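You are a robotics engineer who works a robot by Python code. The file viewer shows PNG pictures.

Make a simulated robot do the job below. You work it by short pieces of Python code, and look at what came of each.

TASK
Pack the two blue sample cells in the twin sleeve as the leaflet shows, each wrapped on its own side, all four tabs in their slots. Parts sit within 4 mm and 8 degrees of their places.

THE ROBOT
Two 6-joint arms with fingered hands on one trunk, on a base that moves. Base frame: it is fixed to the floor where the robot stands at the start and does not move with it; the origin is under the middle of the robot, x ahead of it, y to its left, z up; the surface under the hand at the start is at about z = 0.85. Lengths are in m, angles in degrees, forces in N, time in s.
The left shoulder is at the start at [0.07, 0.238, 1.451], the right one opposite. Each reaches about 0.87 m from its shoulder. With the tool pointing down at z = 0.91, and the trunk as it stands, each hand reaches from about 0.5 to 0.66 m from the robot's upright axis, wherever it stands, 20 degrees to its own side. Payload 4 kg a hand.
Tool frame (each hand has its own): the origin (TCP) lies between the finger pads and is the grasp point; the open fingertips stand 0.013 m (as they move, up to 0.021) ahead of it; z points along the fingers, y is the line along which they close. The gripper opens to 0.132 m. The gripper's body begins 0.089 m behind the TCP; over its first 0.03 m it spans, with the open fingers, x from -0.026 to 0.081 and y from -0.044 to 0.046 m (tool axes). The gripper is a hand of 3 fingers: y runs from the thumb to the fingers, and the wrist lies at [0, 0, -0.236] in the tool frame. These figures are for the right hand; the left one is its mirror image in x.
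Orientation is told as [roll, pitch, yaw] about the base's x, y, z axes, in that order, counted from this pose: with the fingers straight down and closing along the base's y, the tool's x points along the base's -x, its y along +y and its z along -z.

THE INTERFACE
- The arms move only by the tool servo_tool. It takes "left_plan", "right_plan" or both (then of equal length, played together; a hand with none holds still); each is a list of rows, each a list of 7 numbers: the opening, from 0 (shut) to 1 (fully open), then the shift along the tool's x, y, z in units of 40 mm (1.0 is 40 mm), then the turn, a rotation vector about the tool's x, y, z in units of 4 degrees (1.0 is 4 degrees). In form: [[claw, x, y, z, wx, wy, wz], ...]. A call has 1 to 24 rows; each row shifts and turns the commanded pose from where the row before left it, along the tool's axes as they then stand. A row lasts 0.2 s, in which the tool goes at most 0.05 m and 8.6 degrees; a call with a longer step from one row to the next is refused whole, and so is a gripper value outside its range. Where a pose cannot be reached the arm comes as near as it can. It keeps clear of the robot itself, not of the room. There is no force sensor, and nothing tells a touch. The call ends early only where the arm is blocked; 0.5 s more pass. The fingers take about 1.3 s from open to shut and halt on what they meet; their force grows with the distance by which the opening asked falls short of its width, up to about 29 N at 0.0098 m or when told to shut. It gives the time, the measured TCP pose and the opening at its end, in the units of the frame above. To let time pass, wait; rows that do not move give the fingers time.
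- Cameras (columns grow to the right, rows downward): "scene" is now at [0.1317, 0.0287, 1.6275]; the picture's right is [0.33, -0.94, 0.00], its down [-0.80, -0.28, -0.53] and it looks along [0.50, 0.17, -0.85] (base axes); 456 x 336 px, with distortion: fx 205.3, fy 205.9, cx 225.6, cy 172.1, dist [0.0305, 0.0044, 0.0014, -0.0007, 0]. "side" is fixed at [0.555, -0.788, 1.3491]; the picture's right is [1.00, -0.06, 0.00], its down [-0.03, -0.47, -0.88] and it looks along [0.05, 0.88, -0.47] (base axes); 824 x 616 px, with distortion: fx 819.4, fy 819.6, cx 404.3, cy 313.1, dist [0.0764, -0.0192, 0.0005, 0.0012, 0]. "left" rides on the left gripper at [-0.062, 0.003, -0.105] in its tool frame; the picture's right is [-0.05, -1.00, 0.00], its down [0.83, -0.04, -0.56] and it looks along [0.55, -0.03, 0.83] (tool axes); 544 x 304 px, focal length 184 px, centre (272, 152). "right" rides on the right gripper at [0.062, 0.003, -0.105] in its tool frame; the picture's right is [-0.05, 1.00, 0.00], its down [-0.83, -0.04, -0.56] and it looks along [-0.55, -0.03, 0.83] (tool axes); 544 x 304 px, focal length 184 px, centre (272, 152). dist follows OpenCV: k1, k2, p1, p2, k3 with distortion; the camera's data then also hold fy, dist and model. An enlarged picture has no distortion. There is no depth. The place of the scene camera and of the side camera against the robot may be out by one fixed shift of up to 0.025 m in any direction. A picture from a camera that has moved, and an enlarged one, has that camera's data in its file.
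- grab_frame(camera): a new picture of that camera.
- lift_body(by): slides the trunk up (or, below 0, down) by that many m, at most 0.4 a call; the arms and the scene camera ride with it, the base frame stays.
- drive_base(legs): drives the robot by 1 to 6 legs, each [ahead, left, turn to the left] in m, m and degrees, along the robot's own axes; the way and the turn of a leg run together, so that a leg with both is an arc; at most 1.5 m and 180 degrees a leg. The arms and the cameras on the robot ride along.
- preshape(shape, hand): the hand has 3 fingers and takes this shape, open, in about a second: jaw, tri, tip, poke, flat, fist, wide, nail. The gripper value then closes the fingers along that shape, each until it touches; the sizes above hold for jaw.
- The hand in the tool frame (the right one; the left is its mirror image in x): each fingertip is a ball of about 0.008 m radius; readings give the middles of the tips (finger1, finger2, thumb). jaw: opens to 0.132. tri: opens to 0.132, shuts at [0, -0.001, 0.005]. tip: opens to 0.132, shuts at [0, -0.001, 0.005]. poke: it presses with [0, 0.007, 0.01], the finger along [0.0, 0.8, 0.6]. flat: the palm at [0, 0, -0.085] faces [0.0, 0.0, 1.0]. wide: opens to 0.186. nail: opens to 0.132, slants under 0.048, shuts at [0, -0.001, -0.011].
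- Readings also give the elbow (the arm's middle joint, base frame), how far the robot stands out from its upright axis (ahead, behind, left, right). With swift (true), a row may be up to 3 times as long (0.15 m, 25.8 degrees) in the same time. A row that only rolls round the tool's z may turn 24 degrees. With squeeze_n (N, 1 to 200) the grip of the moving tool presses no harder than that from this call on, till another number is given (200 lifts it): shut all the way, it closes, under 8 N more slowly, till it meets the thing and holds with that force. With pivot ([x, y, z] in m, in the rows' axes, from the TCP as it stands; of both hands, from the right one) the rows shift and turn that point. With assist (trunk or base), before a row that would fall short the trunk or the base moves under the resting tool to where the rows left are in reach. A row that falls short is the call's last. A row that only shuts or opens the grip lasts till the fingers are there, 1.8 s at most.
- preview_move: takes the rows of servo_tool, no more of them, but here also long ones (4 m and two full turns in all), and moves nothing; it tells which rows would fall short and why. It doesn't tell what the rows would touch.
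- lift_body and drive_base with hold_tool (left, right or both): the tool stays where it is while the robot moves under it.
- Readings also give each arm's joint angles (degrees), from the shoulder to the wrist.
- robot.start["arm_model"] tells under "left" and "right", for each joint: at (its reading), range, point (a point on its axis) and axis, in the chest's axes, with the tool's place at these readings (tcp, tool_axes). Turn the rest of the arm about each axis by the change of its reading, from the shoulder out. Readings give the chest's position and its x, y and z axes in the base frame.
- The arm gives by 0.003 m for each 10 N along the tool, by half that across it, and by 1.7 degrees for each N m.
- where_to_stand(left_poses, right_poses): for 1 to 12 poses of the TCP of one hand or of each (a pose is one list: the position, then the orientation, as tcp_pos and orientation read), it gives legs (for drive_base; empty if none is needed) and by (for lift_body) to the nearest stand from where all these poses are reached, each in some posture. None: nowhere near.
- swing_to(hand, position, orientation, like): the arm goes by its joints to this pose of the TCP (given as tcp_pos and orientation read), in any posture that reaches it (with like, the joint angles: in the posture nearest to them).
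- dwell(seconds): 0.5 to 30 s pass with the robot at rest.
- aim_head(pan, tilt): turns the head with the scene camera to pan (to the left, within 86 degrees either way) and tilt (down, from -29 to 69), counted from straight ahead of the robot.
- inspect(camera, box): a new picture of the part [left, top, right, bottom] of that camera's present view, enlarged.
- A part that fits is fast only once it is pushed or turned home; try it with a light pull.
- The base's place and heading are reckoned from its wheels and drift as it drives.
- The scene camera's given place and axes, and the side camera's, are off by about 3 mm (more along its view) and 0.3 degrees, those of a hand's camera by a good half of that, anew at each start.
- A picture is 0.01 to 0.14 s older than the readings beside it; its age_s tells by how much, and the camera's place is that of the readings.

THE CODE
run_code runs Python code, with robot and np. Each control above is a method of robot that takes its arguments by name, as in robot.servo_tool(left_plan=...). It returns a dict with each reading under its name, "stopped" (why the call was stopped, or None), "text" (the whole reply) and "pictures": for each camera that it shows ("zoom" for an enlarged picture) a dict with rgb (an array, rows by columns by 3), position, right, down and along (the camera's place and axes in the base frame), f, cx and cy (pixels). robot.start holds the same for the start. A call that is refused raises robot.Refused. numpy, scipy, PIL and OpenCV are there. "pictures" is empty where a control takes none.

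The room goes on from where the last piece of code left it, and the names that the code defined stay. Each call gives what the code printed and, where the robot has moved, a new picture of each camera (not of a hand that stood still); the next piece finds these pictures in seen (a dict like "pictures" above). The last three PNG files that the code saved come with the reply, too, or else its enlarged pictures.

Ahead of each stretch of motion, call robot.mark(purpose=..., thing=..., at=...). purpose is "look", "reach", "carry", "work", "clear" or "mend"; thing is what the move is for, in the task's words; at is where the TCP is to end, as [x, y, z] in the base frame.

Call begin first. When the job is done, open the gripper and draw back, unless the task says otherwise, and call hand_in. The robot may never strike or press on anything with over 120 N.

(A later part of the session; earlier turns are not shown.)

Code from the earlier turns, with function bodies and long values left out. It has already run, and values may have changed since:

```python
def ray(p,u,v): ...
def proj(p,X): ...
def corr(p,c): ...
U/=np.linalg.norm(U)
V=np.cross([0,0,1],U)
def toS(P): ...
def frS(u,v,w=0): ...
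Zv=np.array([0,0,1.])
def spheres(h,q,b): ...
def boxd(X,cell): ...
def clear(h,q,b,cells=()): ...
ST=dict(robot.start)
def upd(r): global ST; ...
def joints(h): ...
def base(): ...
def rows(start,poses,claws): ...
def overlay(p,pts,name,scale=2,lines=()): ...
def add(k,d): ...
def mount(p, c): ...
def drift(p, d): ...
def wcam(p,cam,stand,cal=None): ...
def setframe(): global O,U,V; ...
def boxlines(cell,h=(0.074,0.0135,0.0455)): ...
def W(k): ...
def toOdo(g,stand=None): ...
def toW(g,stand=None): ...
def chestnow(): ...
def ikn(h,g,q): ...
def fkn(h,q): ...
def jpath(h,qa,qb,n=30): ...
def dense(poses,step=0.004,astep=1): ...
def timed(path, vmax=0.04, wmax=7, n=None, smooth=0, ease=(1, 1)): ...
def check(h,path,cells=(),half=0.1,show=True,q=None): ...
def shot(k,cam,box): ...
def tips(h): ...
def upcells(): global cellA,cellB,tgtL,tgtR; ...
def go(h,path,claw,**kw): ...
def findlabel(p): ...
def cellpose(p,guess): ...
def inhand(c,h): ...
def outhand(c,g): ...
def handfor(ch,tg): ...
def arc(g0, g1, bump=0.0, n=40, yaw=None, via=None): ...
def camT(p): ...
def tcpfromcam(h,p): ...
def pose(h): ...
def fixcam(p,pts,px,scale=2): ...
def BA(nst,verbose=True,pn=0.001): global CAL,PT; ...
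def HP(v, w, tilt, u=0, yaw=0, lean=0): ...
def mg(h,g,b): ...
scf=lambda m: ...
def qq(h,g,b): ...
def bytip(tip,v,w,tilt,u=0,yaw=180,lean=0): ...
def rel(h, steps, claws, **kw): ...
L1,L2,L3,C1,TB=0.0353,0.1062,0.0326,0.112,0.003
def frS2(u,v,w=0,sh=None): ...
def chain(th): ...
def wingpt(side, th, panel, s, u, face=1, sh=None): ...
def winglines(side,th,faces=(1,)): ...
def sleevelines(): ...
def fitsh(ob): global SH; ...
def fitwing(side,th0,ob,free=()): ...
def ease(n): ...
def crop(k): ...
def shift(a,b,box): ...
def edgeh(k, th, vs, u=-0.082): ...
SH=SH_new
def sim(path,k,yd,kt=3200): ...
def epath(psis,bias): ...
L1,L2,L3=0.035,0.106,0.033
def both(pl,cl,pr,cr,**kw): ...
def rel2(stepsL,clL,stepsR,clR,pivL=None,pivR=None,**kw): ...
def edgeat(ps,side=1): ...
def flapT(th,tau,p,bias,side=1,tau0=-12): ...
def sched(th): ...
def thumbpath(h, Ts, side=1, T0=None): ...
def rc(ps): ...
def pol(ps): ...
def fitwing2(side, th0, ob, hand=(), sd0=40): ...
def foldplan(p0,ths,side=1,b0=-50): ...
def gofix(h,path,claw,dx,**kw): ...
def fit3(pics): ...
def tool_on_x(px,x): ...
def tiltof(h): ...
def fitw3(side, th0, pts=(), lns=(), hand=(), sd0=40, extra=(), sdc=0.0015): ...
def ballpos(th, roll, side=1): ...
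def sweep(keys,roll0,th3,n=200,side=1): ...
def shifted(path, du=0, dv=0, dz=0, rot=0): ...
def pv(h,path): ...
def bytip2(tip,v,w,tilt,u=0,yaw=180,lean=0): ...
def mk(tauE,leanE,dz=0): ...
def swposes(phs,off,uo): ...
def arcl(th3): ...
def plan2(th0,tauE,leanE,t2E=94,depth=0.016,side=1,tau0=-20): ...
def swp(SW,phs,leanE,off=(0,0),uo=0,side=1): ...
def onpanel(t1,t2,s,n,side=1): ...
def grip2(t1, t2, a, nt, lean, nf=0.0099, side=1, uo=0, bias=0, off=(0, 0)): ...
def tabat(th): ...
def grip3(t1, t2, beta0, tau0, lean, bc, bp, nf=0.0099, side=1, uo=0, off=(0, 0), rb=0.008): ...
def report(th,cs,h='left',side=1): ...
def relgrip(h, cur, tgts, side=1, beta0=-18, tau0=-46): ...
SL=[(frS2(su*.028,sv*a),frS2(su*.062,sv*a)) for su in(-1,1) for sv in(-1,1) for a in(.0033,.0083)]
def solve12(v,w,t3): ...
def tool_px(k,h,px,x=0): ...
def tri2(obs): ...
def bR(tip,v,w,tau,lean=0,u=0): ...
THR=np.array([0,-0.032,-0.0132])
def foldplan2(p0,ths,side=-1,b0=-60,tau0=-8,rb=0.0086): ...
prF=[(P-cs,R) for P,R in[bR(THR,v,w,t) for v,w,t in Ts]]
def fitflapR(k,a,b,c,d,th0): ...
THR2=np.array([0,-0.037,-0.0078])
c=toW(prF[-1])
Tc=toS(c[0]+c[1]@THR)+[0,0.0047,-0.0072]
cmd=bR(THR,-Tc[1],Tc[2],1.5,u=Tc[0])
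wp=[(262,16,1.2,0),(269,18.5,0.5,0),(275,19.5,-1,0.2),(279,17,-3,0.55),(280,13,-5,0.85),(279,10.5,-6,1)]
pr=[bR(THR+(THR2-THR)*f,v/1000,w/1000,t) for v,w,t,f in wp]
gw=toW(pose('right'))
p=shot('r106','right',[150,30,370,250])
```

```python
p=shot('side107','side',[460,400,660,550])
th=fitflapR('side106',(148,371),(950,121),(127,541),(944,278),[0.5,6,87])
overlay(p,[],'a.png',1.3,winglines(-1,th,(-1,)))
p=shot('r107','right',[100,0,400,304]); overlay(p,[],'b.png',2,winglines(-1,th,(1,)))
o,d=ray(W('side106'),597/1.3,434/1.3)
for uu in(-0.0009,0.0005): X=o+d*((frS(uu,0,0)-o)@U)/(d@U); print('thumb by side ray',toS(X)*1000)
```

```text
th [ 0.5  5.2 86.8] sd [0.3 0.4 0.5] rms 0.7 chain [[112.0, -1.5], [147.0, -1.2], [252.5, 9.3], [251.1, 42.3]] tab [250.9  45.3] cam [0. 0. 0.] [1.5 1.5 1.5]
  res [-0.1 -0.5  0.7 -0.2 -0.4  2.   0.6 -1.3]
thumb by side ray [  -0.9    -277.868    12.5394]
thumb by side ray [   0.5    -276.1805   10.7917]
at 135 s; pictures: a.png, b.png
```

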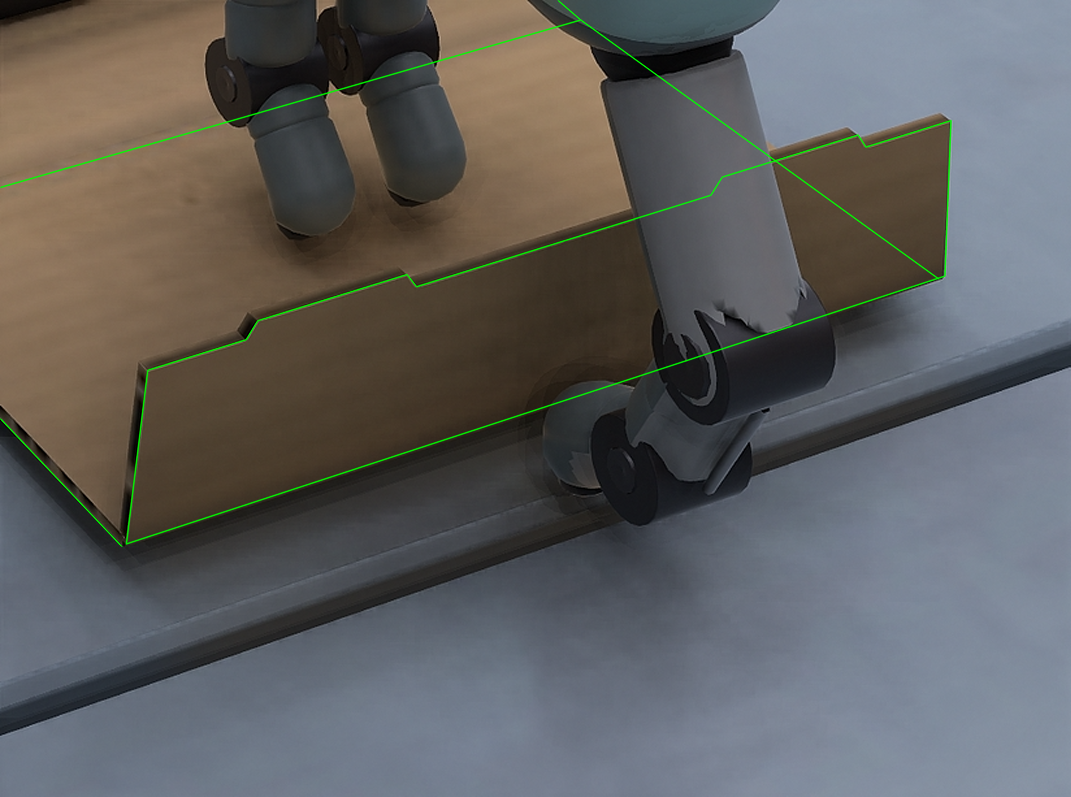

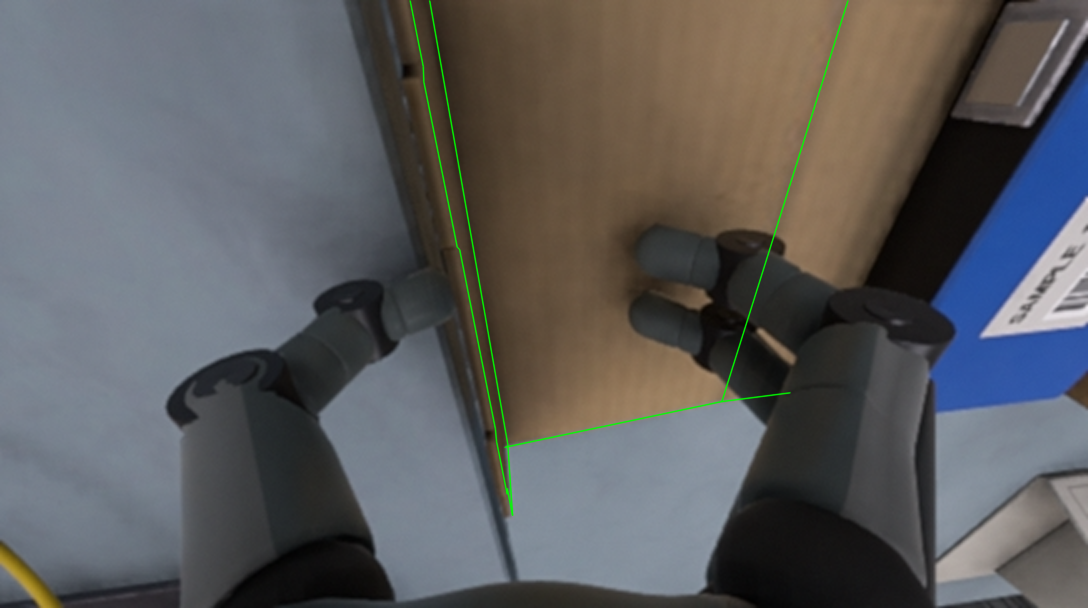

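```python
offR=np.array([0.0019,0.0])
keys=[(0.5,5.2,-9,1.2),(0.8,12,-11.5,1.8),(3,22,-15,1.8),(8,35,-20,1.6),(13,50,-24,1.3),(17,70,-27,1.0),(20,90,-29,0.8),(22,112,-31,0.5)]
SW=sweep(keys,0.0025,86.8,side=-1)
def swpR(SW,phs,lean=lambda x:0):
    Tk=np.array([[np.interp(x,SW[:,0],SW[:,i]) for i in range(7)] for x in phs])
    return [bR(THR2,v+offR[0],w+offR[1],tau,lean(x)) for x,v,w,tau,*_r in Tk],Tk
pa,Tk=swpR(SW,[5.7,7,10,14,19,25,32,40,49,59,70,81,92,103,113,122,129,133,134],lambda x:np.interp(x,[90,134],[0,-4]))
print(np.round(Tk*[1,1000,1000,1,1000,1,1],1))
pa=[bR(THR2,0.2765+offR[0],0.0085,-8),bR(THR2,0.2742+offR[0],0.0073,-9)]+pa
print(len(pa),pv('right',pa))
```

```text
[[  5.7 272.2   7.2  -9.    2.5   0.5   5.2]
 [  7.  271.8   9.6  -9.5   2.8   0.5   6.5]
 [ 10.  270.6  15.  -10.6   3.3   0.6   9.4]
 [ 14.  269.   22.1 -11.9   4.1   0.9  13.1]
 [ 19.  266.4  31.2 -13.3   5.1   1.7  17.3]
 [ 25.  262.2  42.2 -15.    6.2   3.   22. ]
 [ 32.  256.   54.3 -17.    7.5   4.8  27.2]
 [ 40.  247.3  67.6 -19.3   9.    7.2  32.8]
 [ 49.  235.6  80.8 -21.4  10.6   9.6  39.4]
 [ 59.  220.6  93.1 -23.3  12.3  12.1  46.9]
 [ 70.  202.3 103.1 -25.   14.1  14.3  55.6]
 [ 81.  182.6 109.4 -26.4  15.9  16.1  64.9]
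 [ 92.  162.6 111.7 -27.5  17.7  17.7  74.3]
 [103.  143.  110.2 -28.4  19.4  19.2  83.8]
 [113.  126.2 105.6 -29.3  21.   20.3  92.7]
 [122.  112.2  99.2 -30.   22.4  21.1 100.9]
 [129.  102.4  92.7 -30.6  23.5  21.7 107.3]
 [133.   97.2  88.5 -30.9  24.1  21.9 111.1]
 [134.   95.9  87.4 -31.   24.3  22.  112. ]]
21 ok
at 135 s; pictures: scene, side
```

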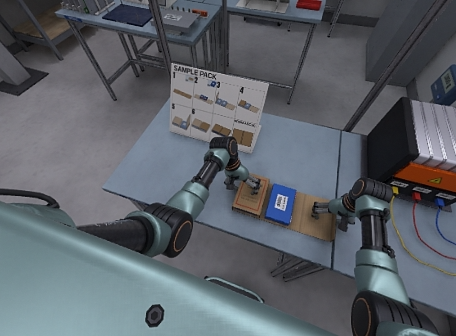

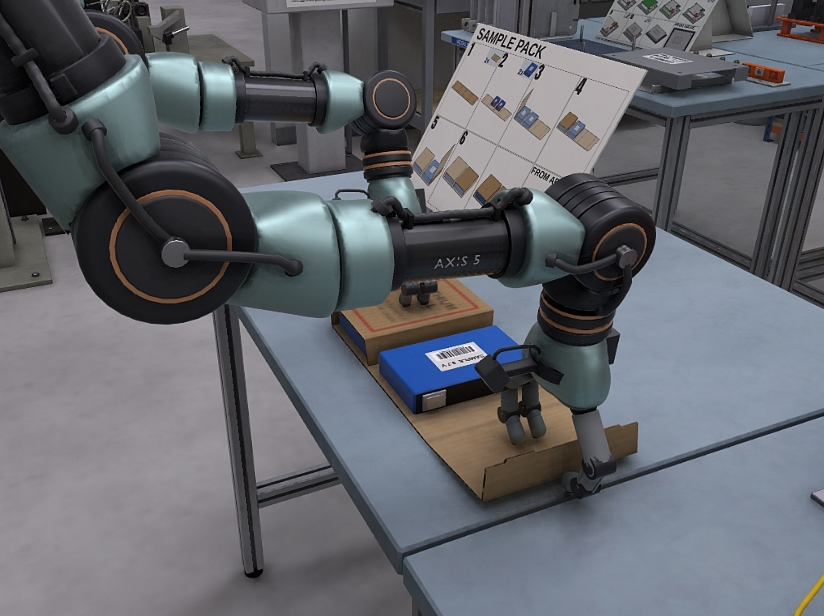

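```python
pa,Tk=swpR(SW,[5.7,7,10,14,19,25,31,36,39])
pa=[bR(THR2,0.2765+offR[0],0.0085,-8),bR(THR2,0.2742+offR[0],0.0073,-9)]+pa
robot.mark(purpose='work',thing='right wing of the twin sleeve',at=[float(v) for v in pa[-1][0]])
r=go('right',pa,0.42)
thp=[Tk[-1,5],Tk[-1,6],86.8]
p=shot('side108','side',[420,330,660,510]); overlay(p,[],'a.png',1.3,winglines(-1,thp,(-1,)))
p=shot('r108','right',[100,0,400,304]); overlay(p,[],'b.png',2,winglines(-1,thp,(-1,)))
```

```text
right t 138.1 S [  -1.5 -215.    72.5] err [-1.6 -2.1  1.9] [-0.1  0.1  0.2] w 0.056 q [ 15.   8.  79.  26. -95. -90.]
  tips [[-13.7, -182.4, 88.5], [9.7, -182.7, 90.0], [-1.6, -254.7, 66.9]]
at 138 s; pictures: scene, right, side, a.png, b.png
```

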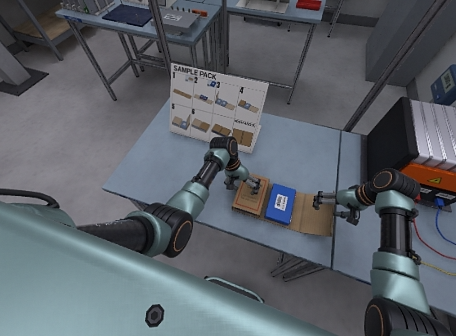

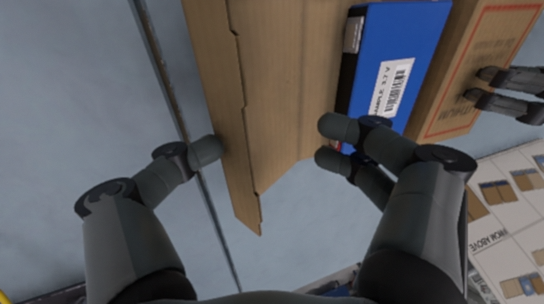

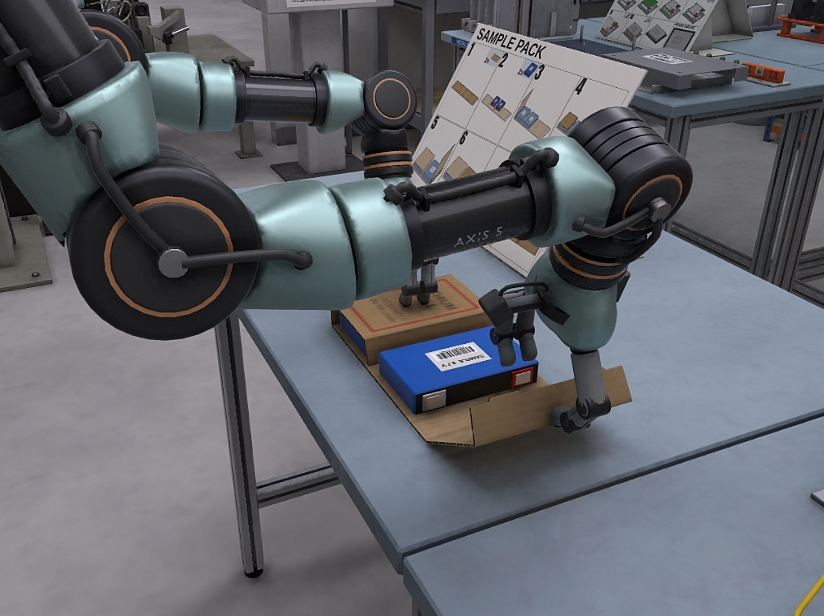

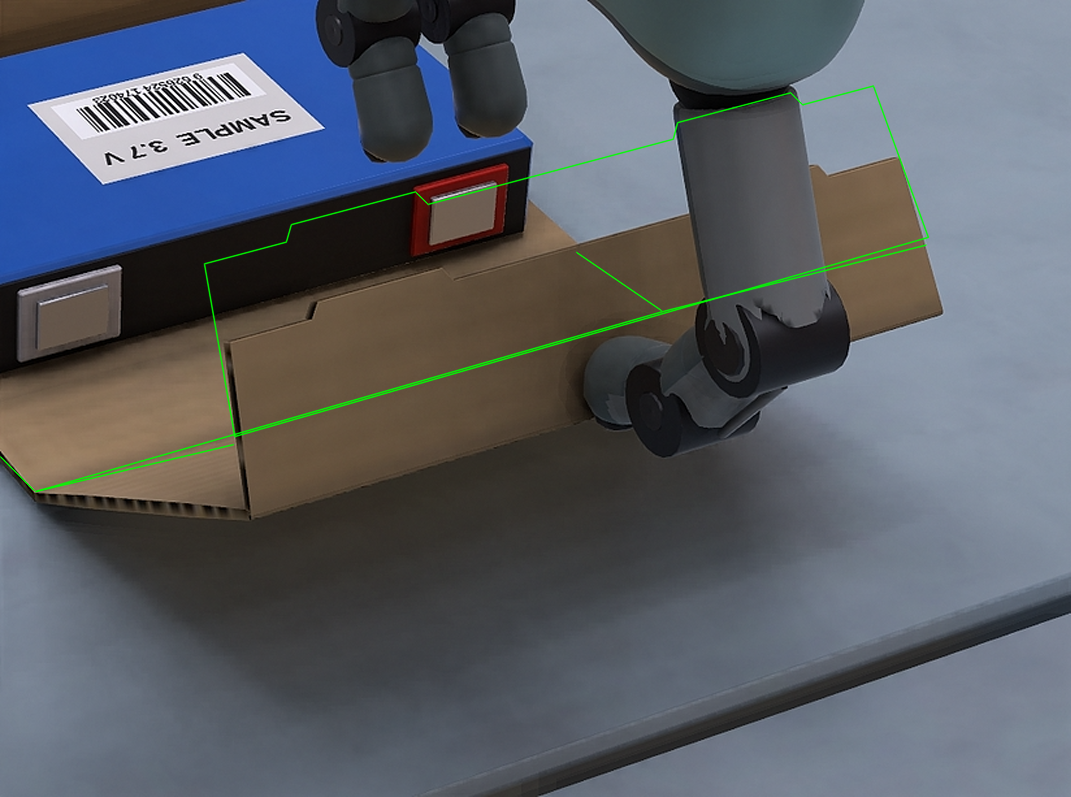

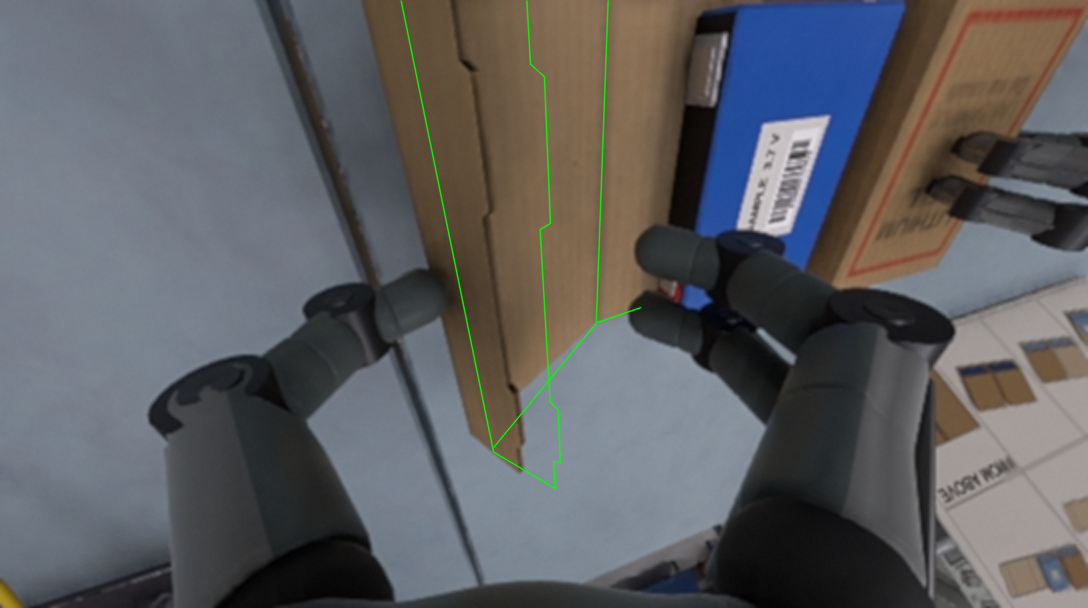

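```python
th,cs=fitw3(-1,[6,25,88],[('side108',(3,L3,-0.079,-1),(231,343)),('side108',(3,L3,0.079,-1),(897,158)),('side108',(3,0,-0.082,-1),(251,518)),('side108',(3,0,0.082,-1),(943,313)),('side108',(2,0,-0.082,1),(40,492)),
  ('r108',(3,0,0.082,-1),(470,431)),('r108',(3,L3,0.079,-1),(519,473)),('r108',(3,L3+.003,-0.059,-1),(470,70))][:7],[('r108',(3,0,-0.03,-1),(3,0,0.08,-1),(364,0))],hand=('r108',))
pc=corr(W('r108'),np.r_[cs,0,0,0]); gw=toW(pose('right'))
X,res=tri2([(pc,np.array((415,297))/2),(W('side108'),np.array((630,382))/1.3)]); print(np.round(toS(X)*1000,1),res,'tool',np.round(gw[1].T@(X-gw[0]-cs)*1000,1),ST['right_fingertips'])
p_,a_=chain(th); Hh=(p_[2]+[-SH[1],0])*1000; d=toS(X)[1:]*[-1000,1000]-Hh; print('d,n',d@[np.cos(a_[2]),np.sin(a_[2])],d@[np.sin(a_[2]),-np.cos(a_[2])],'H',Hh)
overlay(W('side108'),[X],'a.png',1.3,winglines(-1,th,(-1,)))
```

```text
th [ 0.8 31.6 86.7] sd [0.6 0.7 0.7] rms 1.22 chain [[112.0, -1.5], [147.0, -1.0], [236.5, 55.7], [220.5, 84.6]] tab [219.   87.2] cam [0.2 0.4 0. ] [1.1 0.5 0.9]
  res [-0.9  0.6  1.6  0.7  0.2 -0.5  0.1 -1.  -4.8  0.4  0.5  1.   0.6 -1.1 -0.6]
[  -1.7 -255.4   67.4] [0.04, 0.04] tool [  0.5 -40.2  -8.3] [[0.0121, 0.0361, -0.0045], [-0.0113, 0.0362, -0.006], [0.0002, -0.0394, -0.0075]]
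d,n 6.60312963760074 12.22436196287425 H [247.8851  55.724 ]
at 138 s; pictures: a.png
```

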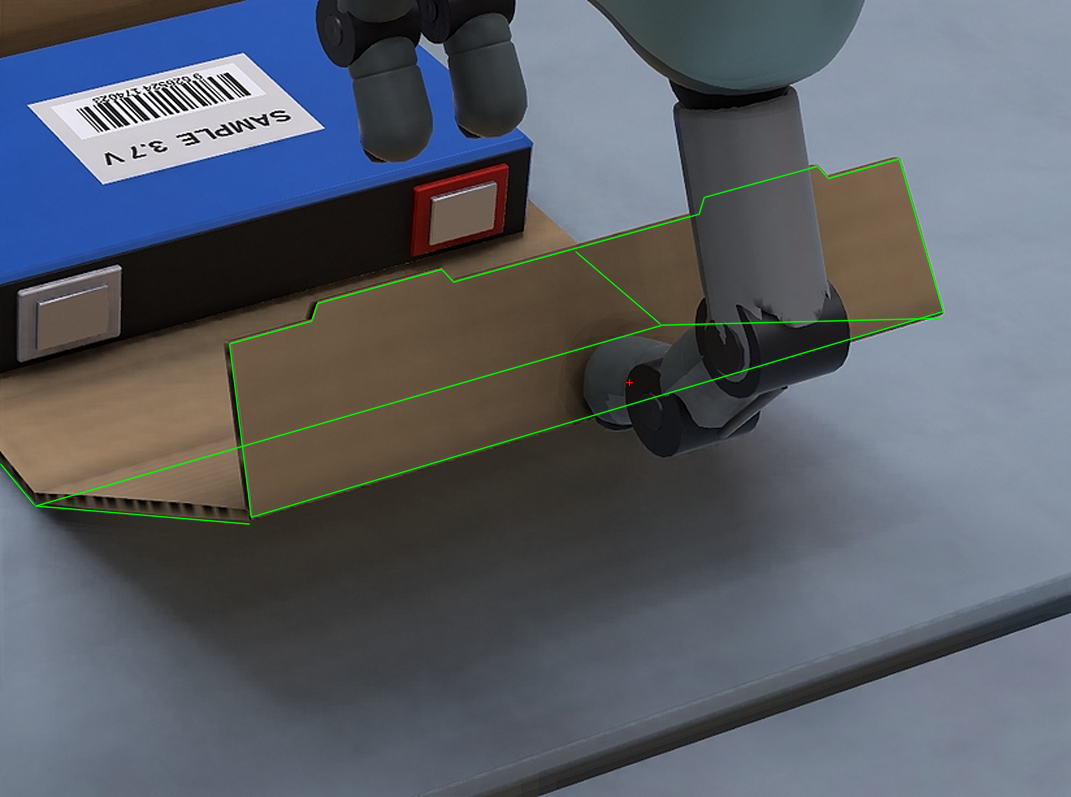

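```python
cmd=pa[-1]
offR=np.array([0.0003,0.0])
keys=[(0.8,18.5,-26,0),(9,34,-26.5,0),(17,50,-27.5,0),(21,70,-28.5,0),(23,90,-29.5,0),(24,113,-31,0)]
SW=sweep(keys,arcl(86.8)+0.015,86.8,side=-1)
ps_,Tk=swpR(SW,[21,30,42,55,68,81,94,106,117,126,133,137],lambda x:np.interp(x,[90,137],[0,-4]))
print(np.round(Tk*[1,1000,1000,1,1000,1,1],1))
pre_=[(256,62,-20),(263,52,-21.5),(271,40,-23),(275,26,-24),(271,14,-25),(260,10,-25.5),(250.5,12,-26)]
pa=[bR(THR2,v/1000,w/1000,t) for v,w,t in pre_]+ps_
ok=pv('right',pa); print(ok)
if ok=='ok':
    robot.mark(purpose='work',thing='right wing of the twin sleeve',at=[float(v) for v in pa[-1][0]])
    r=upd(robot.servo_tool(right_plan=rows(cmd,pa,0.42)))
    gw=toW(pose('right')); print(ST['clock'],'thumb',toS(gw[0]+gw[1]@THR2)*1000,tiltof('right'),ST['right_fingertips'])
    thp=[24,113,86.8]
    p=shot('side109','side',[340,260,600,455]); overlay(p,[],'a.png',1.3,winglines(-1,thp,(-1,)))
    p=shot('r109','right',[60,0,460,304]); overlay(p,[],'b.png',2,winglines(-1,thp,(-1,)))
```

```text
[[ 21.  246.6  22.7 -26.   30.1   1.4  19.6]
 [ 30.  240.6  37.5 -26.2  31.4   4.5  25.5]
 [ 42.  229.6  55.1 -26.5  33.2   8.7  33.3]
 [ 55.  214.5  71.3 -27.   35.2  13.4  41.8]
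 [ 68.  197.3  82.8 -27.5  37.1  17.2  50.7]
 [ 81.  178.9  89.5 -28.1  39.1  19.6  61.3]
 [ 94.  160.2  91.5 -28.6  41.   21.3  72.6]
 [106.  143.6  89.6 -29.2  42.9  22.5  83.5]
 [117.  129.6  84.8 -29.7  44.5  23.2  93.7]
 [126.  119.3  78.9 -30.3  45.9  23.7 102.3]
 [133.  112.2  73.4 -30.7  47.   23.9 109.1]
 [137.  108.5  69.8 -31.   47.6  24.  113. ]]
ok
142.4 thumb [   0.4224 -108.7271   68.5441] 30.752595781745466 [[0.0121, 0.0361, -0.0045], [-0.0113, 0.0362, -0.006], [0.0002, -0.0394, -0.0075]]
at 142 s; pictures: scene, right, side, a.png, b.png
```

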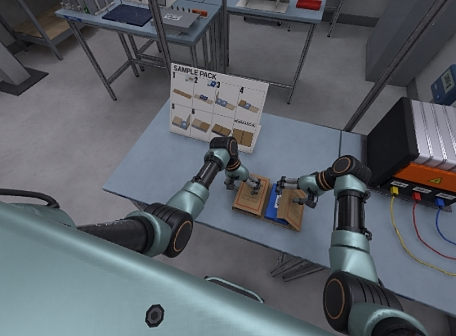

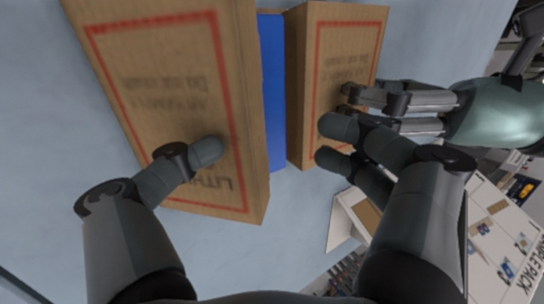

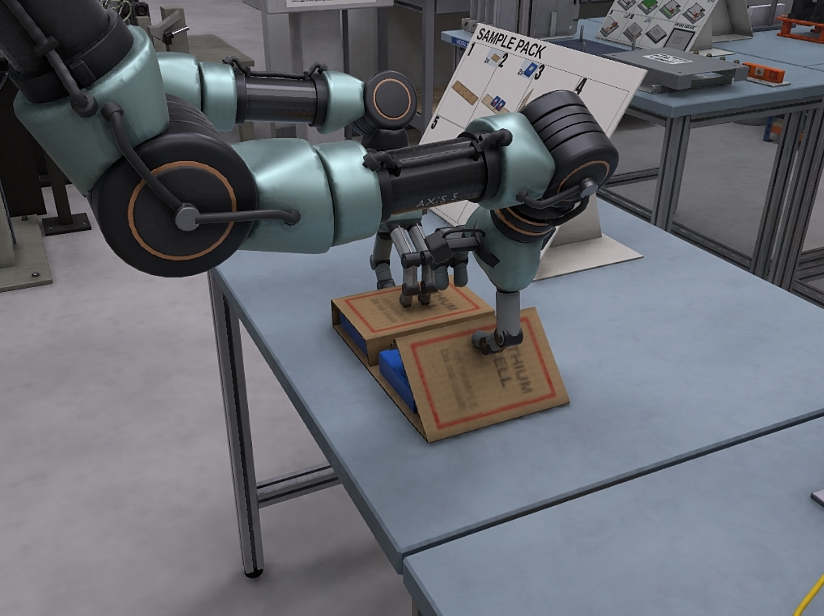

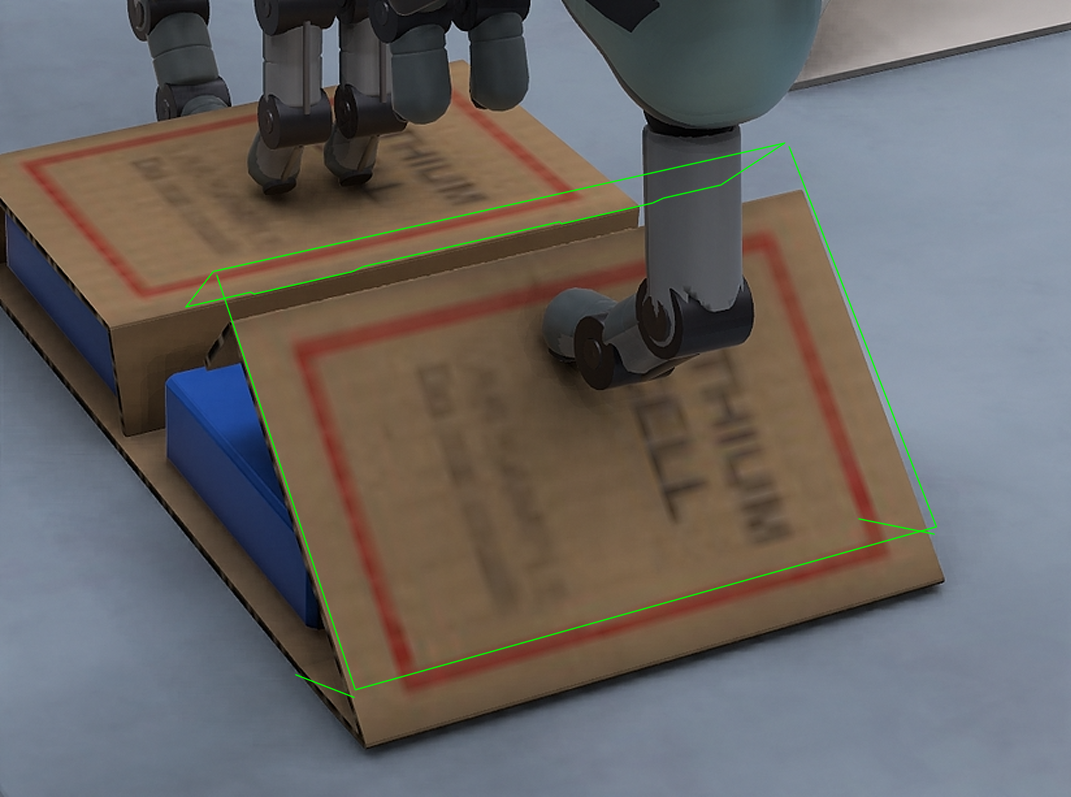

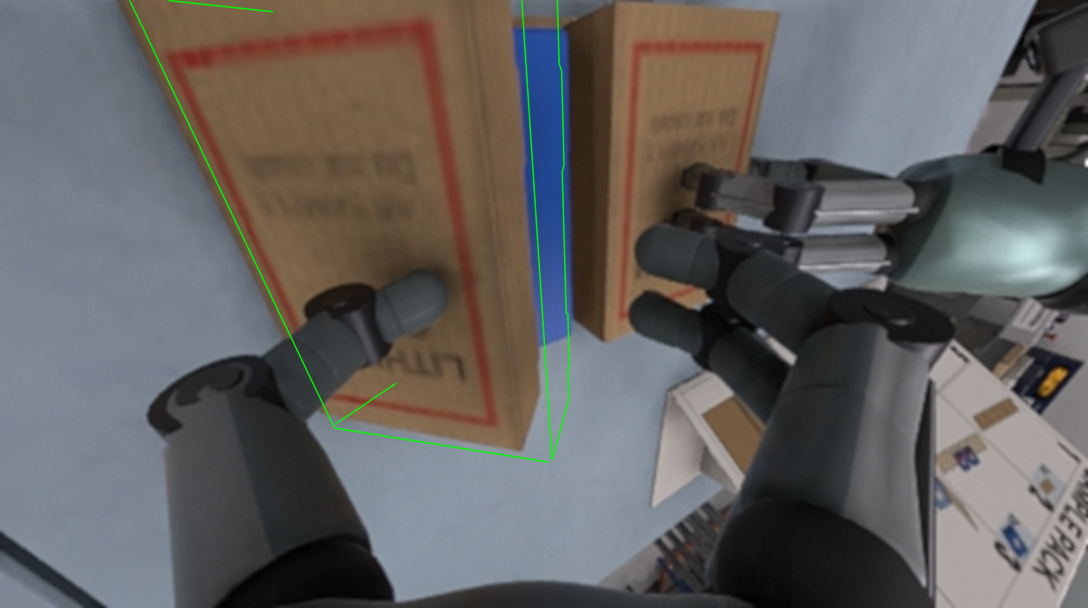

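```python
p=shot('side110','side',[315,270,415,370]); overlay(p,[],'a.png',1.3,winglines(1,[88.5,91.5,87],(-1,)))
p=shot('side111','side',[395,395,455,450]); overlay(p,[],'b.png',1.3,winglines(-1,[3,130,86.8],(-1,1)))
p=shot('sc111','scene',[228,170,318,240]); overlay(p,[],'c.png',2,winglines(-1,[3,130,86.8],(-1,))+winglines(1,[88.5,91.5,87],(-1,))+SL)
```

```text
at 142 s; pictures: a.png, b.png, c.png
```

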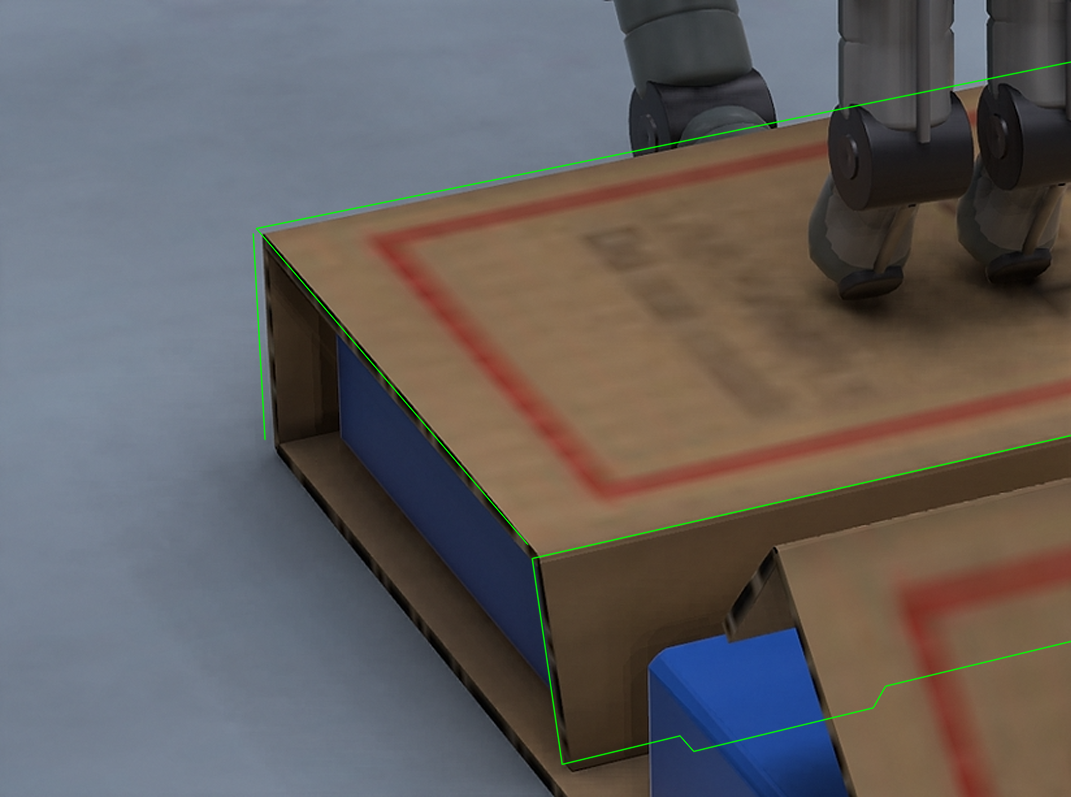

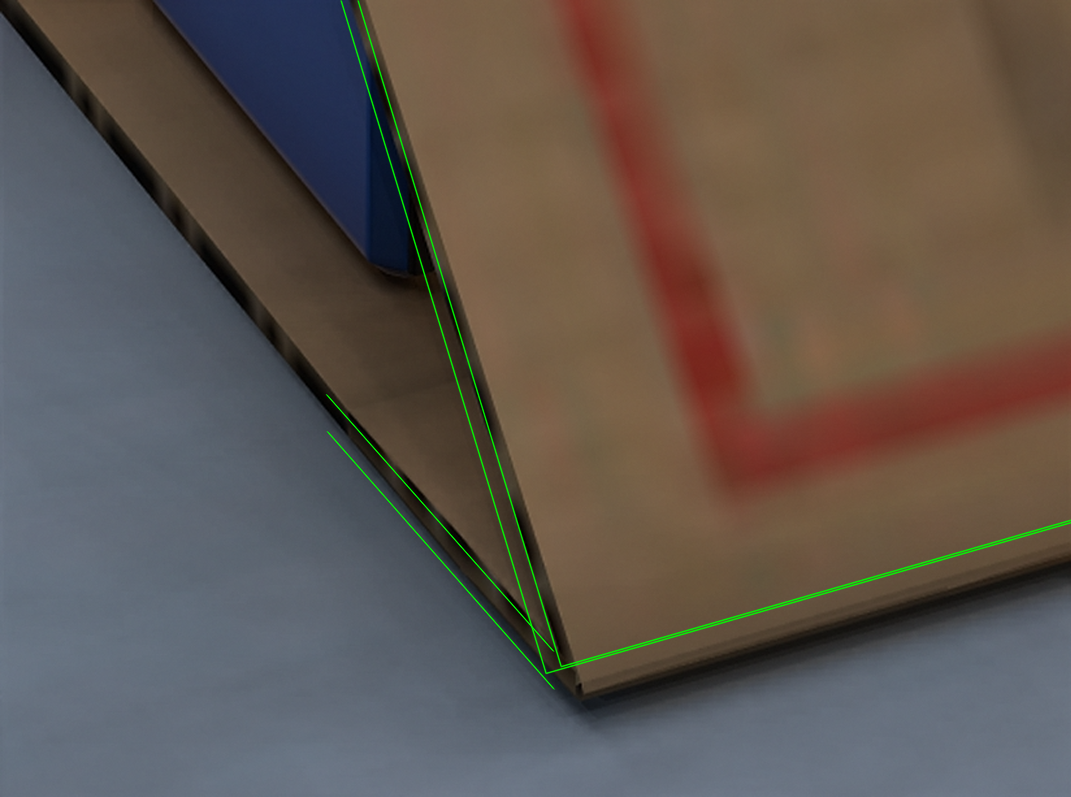

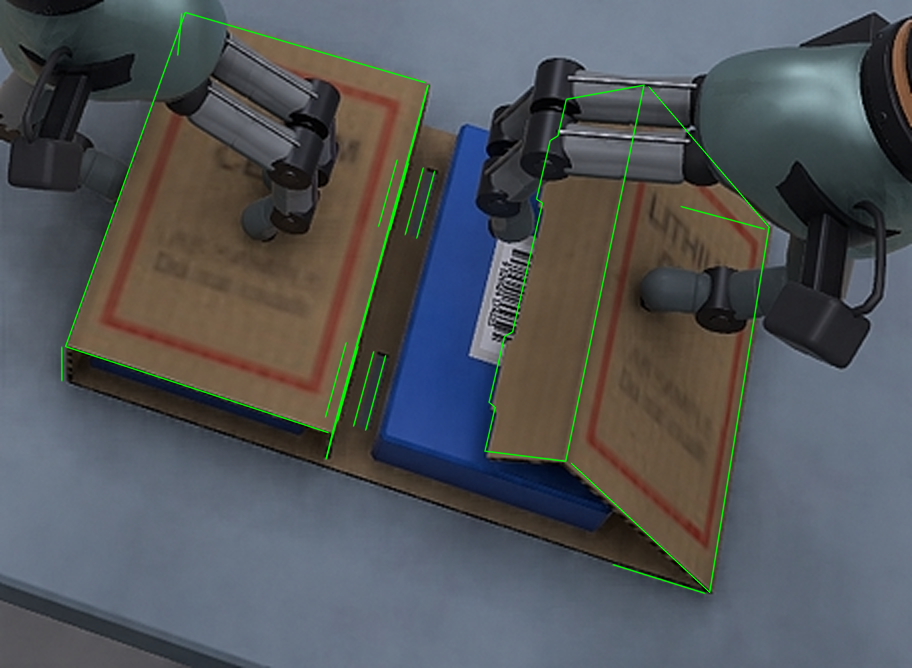

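```python
thL=[88.5,91.5,87]
def locL(panel,s,u,face):
    p,a=chain(thL); x=a[panel-1]; q=p[panel-1]+s*np.array([np.cos(x),np.sin(x)])+face*TB/2*np.array([-np.sin(x),np.cos(x)]); return (u,q[0],q[1])
SH_prev=SH.copy()
# the same corners before (side100) and now (side110) give the shift; the far corner gives the turn
obs=[('side110',locL(2,0,-0.082,-1),(265,234)),('side110',locL(3,L3,-0.079,-1),(570,770)),('side110',locL(3,0,-0.082,-1),(540,563)),('side109',locL(3,0,0.082,-1),(639,209)),('side109',locL(2,0,0.082,-1),(465,60))]
for k,pt,px in obs: print(np.round(proj(W(k),frS2(*pt))[0]*1.3-px,1))
fitsh(obs)
th,cs=fitw3(-1,[2,131,86.8],[('side109',(2,0,-0.082,-1),(367,745)),('side109',(2,0,0.082,-1),(944,579)),('side109',(2,L2,-0.082,-1),(235,322)),('side109',(2,L2,0.082,-1),(802,191)),('side111',(2,0,-0.082,-1),(582,681)),('r109',(2,L2,0.082,-1),(521,449)),('r109',(3,L3,0.079,-1),(540,392))],hand=('r109',),sd0=[40,40,2])
gw=toW(pose('right')); THR3=np.array([0,-0.0393,-0.0078]); T=toS(gw[0]+gw[1]@THR3+cs)*[1000,-1000,1000]
p_,a_=chain(th); C2=(p_[1]+[-SH[1],0])*1000; t_=np.array([np.cos(a_[1]),np.sin(a_[1])]); print('thumb',T,'s,n',(T[1:]-C2)@t_,(T[1:]-C2)@[t_[1],-t_[0]])
overlay(W('side111'),[],'a.png',1.3,winglines(-1,th,(-1,1)))
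p=shot('side112','side',[455,315,535,375]); overlay(p,[],'b.png',1.3)
```

```text
[-8.6 -5.5]
[-7.8 -5.6]
[-7.7 -4.5]
[-3.2 -2.2]
[-5.9 -2.7]
SH [  0.49 -13.33] -0.26 rms 0.87
th [  2.9 131.8  90.7] sd [0.2 0.3 1.3] rms 1.55 chain [[112.0, -1.5], [147.0, 0.3], [72.4, 75.6], [49.2, 52.1]] tab [47.1 50. ] cam [ 0.9 -0.4  1.9] [1.  0.9 1. ]
  res [-1.9 -0.5  0.  -0.5 -2.5  0.8  1.5  0.2 -5.   0.2 -1.   0.9  1.4 -0.5]
thumb [  1.3565 111.1101  69.2221] s,n 83.59360262737262 13.553073519390976
at 142 s; pictures: a.png, b.png
```

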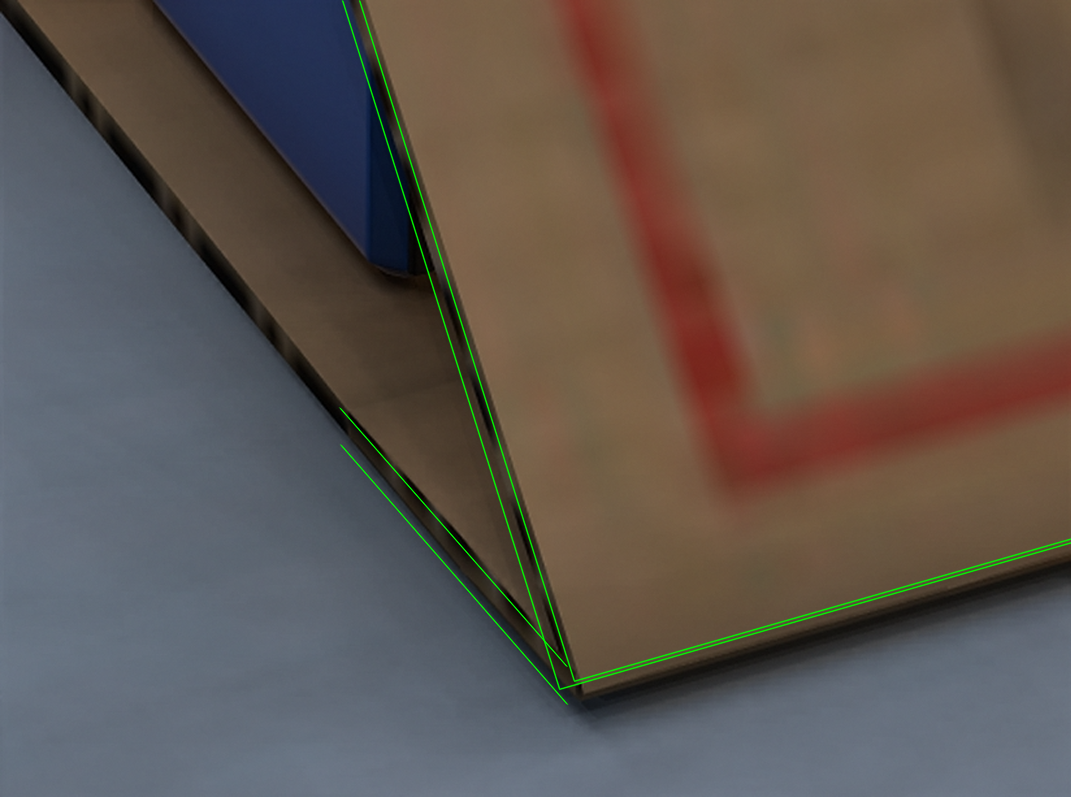

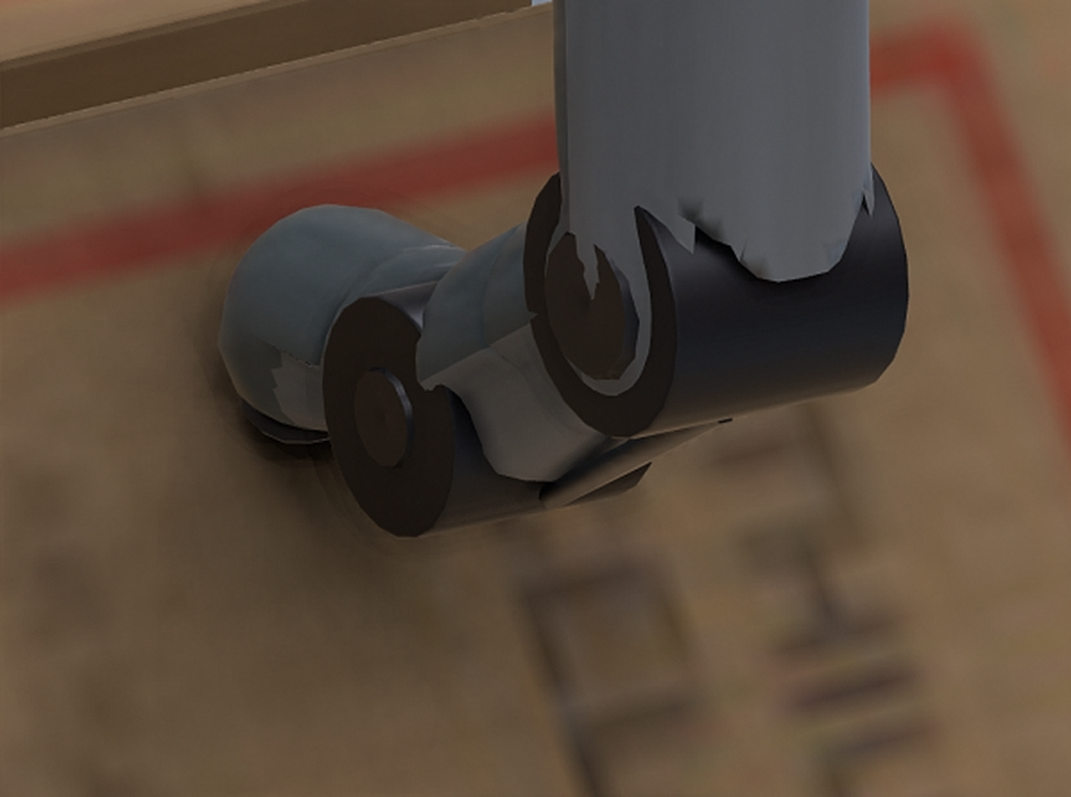

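```python
cmd=pa[-1]
THo=np.array([0,-0.0722,0.004])
rl=[(2.9,128,-33,-3.5,.013),(2.7,120,-36,-2.5,.0125),(2.5,110,-39.5,-1.5,.0115),(2.2,99,-43,-0.5,.0105),(2,88,-46,0,.010),(2,82,-48,0,.011)]
pa=[bR(THR3,*onpanel(a,b,0.084,n,-1),t,l) for a,b,t,l,n in rl]; cl=[0.42]*5+[0.5]
Z0=np.zeros(3)
for v,w,t,c in[(152,103,-48.5,0.63),(150,95,-49,0.77),(145,84,-49.5,0.9),(139,74,-50,0.95),(135,69.5,-50,0.95)]:
    pa.append(bR(Z0,v/1000,w/1000,t)); cl.append(c)
for (P,R),c in zip(pa,cl):
    g_=toW((P,R)); y=np.interp(c,[.42,.95],[.038,.072]); z=np.interp(c,[.42,.6,.95],[-.0075,.001,.004])
    print(np.round(toS(g_[0])*1000),np.round(toS(g_[0]+g_[1]@[0,-y,z])*1000),np.round(toS(g_[0]+g_[1]@[0,y,z])*1000))
ok=pv('right',pa); print(ok); check('right',pa[-1:],half=0.08)
if ok=='ok':
    robot.mark(purpose='mend',thing='wall of the right wing',at=[float(v) for v in pa[-1][0]])
    r=upd(robot.servo_tool(right_plan=rows(cmd,pa,cl)))
    print(ST['clock'],np.round(toS(tips('right'))*1000,1).tolist(),tiltof('right'),ST['right_fingertips'])
    thp=[2,88,86.8]
    p=shot('side113','side',[370,250,650,460]); overlay(p,[],'a.png',1.3,winglines(-1,thp,(-1,)))
    p=shot('r113','right',[60,0,460,304]); overlay(p,[],'b.png',2,winglines(-1,thp,(-1,)))
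```

```text
[ -0. -78.  87.] [  -0. -114.   73.] [ -0. -50. 114.]
[ -0. -89.  94.] [  -0. -124.   78.] [ -0. -63. 123.]
[  -0. -103.  101.] [  -0. -138.   83.] [ -0. -79. 131.]
[  -0. -120.  105.] [  -0. -153.   85.] [ -0. -98. 137.]
[  -0. -137.  107.] [  -0. -169.   84.] [  -0. -116.  139.]
[   0. -148.  106.] [   0. -180.   77.] [   0. -122.  141.]
[  -0. -152.  103.] [  -0. -185.   64.] [  -0. -117.  141.]
[   0. -150.   95.] [   0. -188.   48.] [   0. -108.  139.]
[   0. -145.   84.] [  -0. -187.   29.] [  0. -98. 134.]
[  -0. -139.   74.] [  -0. -182.   16.] [  0. -90. 127.]
[   0. -135.   70.] [  -0. -178.   12.] [  0. -86. 122.]
ok
[   0 -135   70] [  19    9   61   58  -87 -101] 28  {'table': 0.105, 'leaf': 0.383, 'fing': -0.002}
145.6 [[-13.4, -85.6, 122.6], [11.0, -85.4, 122.5], [-0.7, -178.4, 14.1]] 49.94957258706277 [[0.0122, 0.0711, 0.005], [-0.0122, 0.0711, 0.0052], [-0.0004, -0.0717, 0.0037]]
at 146 s; pictures: scene, right, side, a.png, b.png
```

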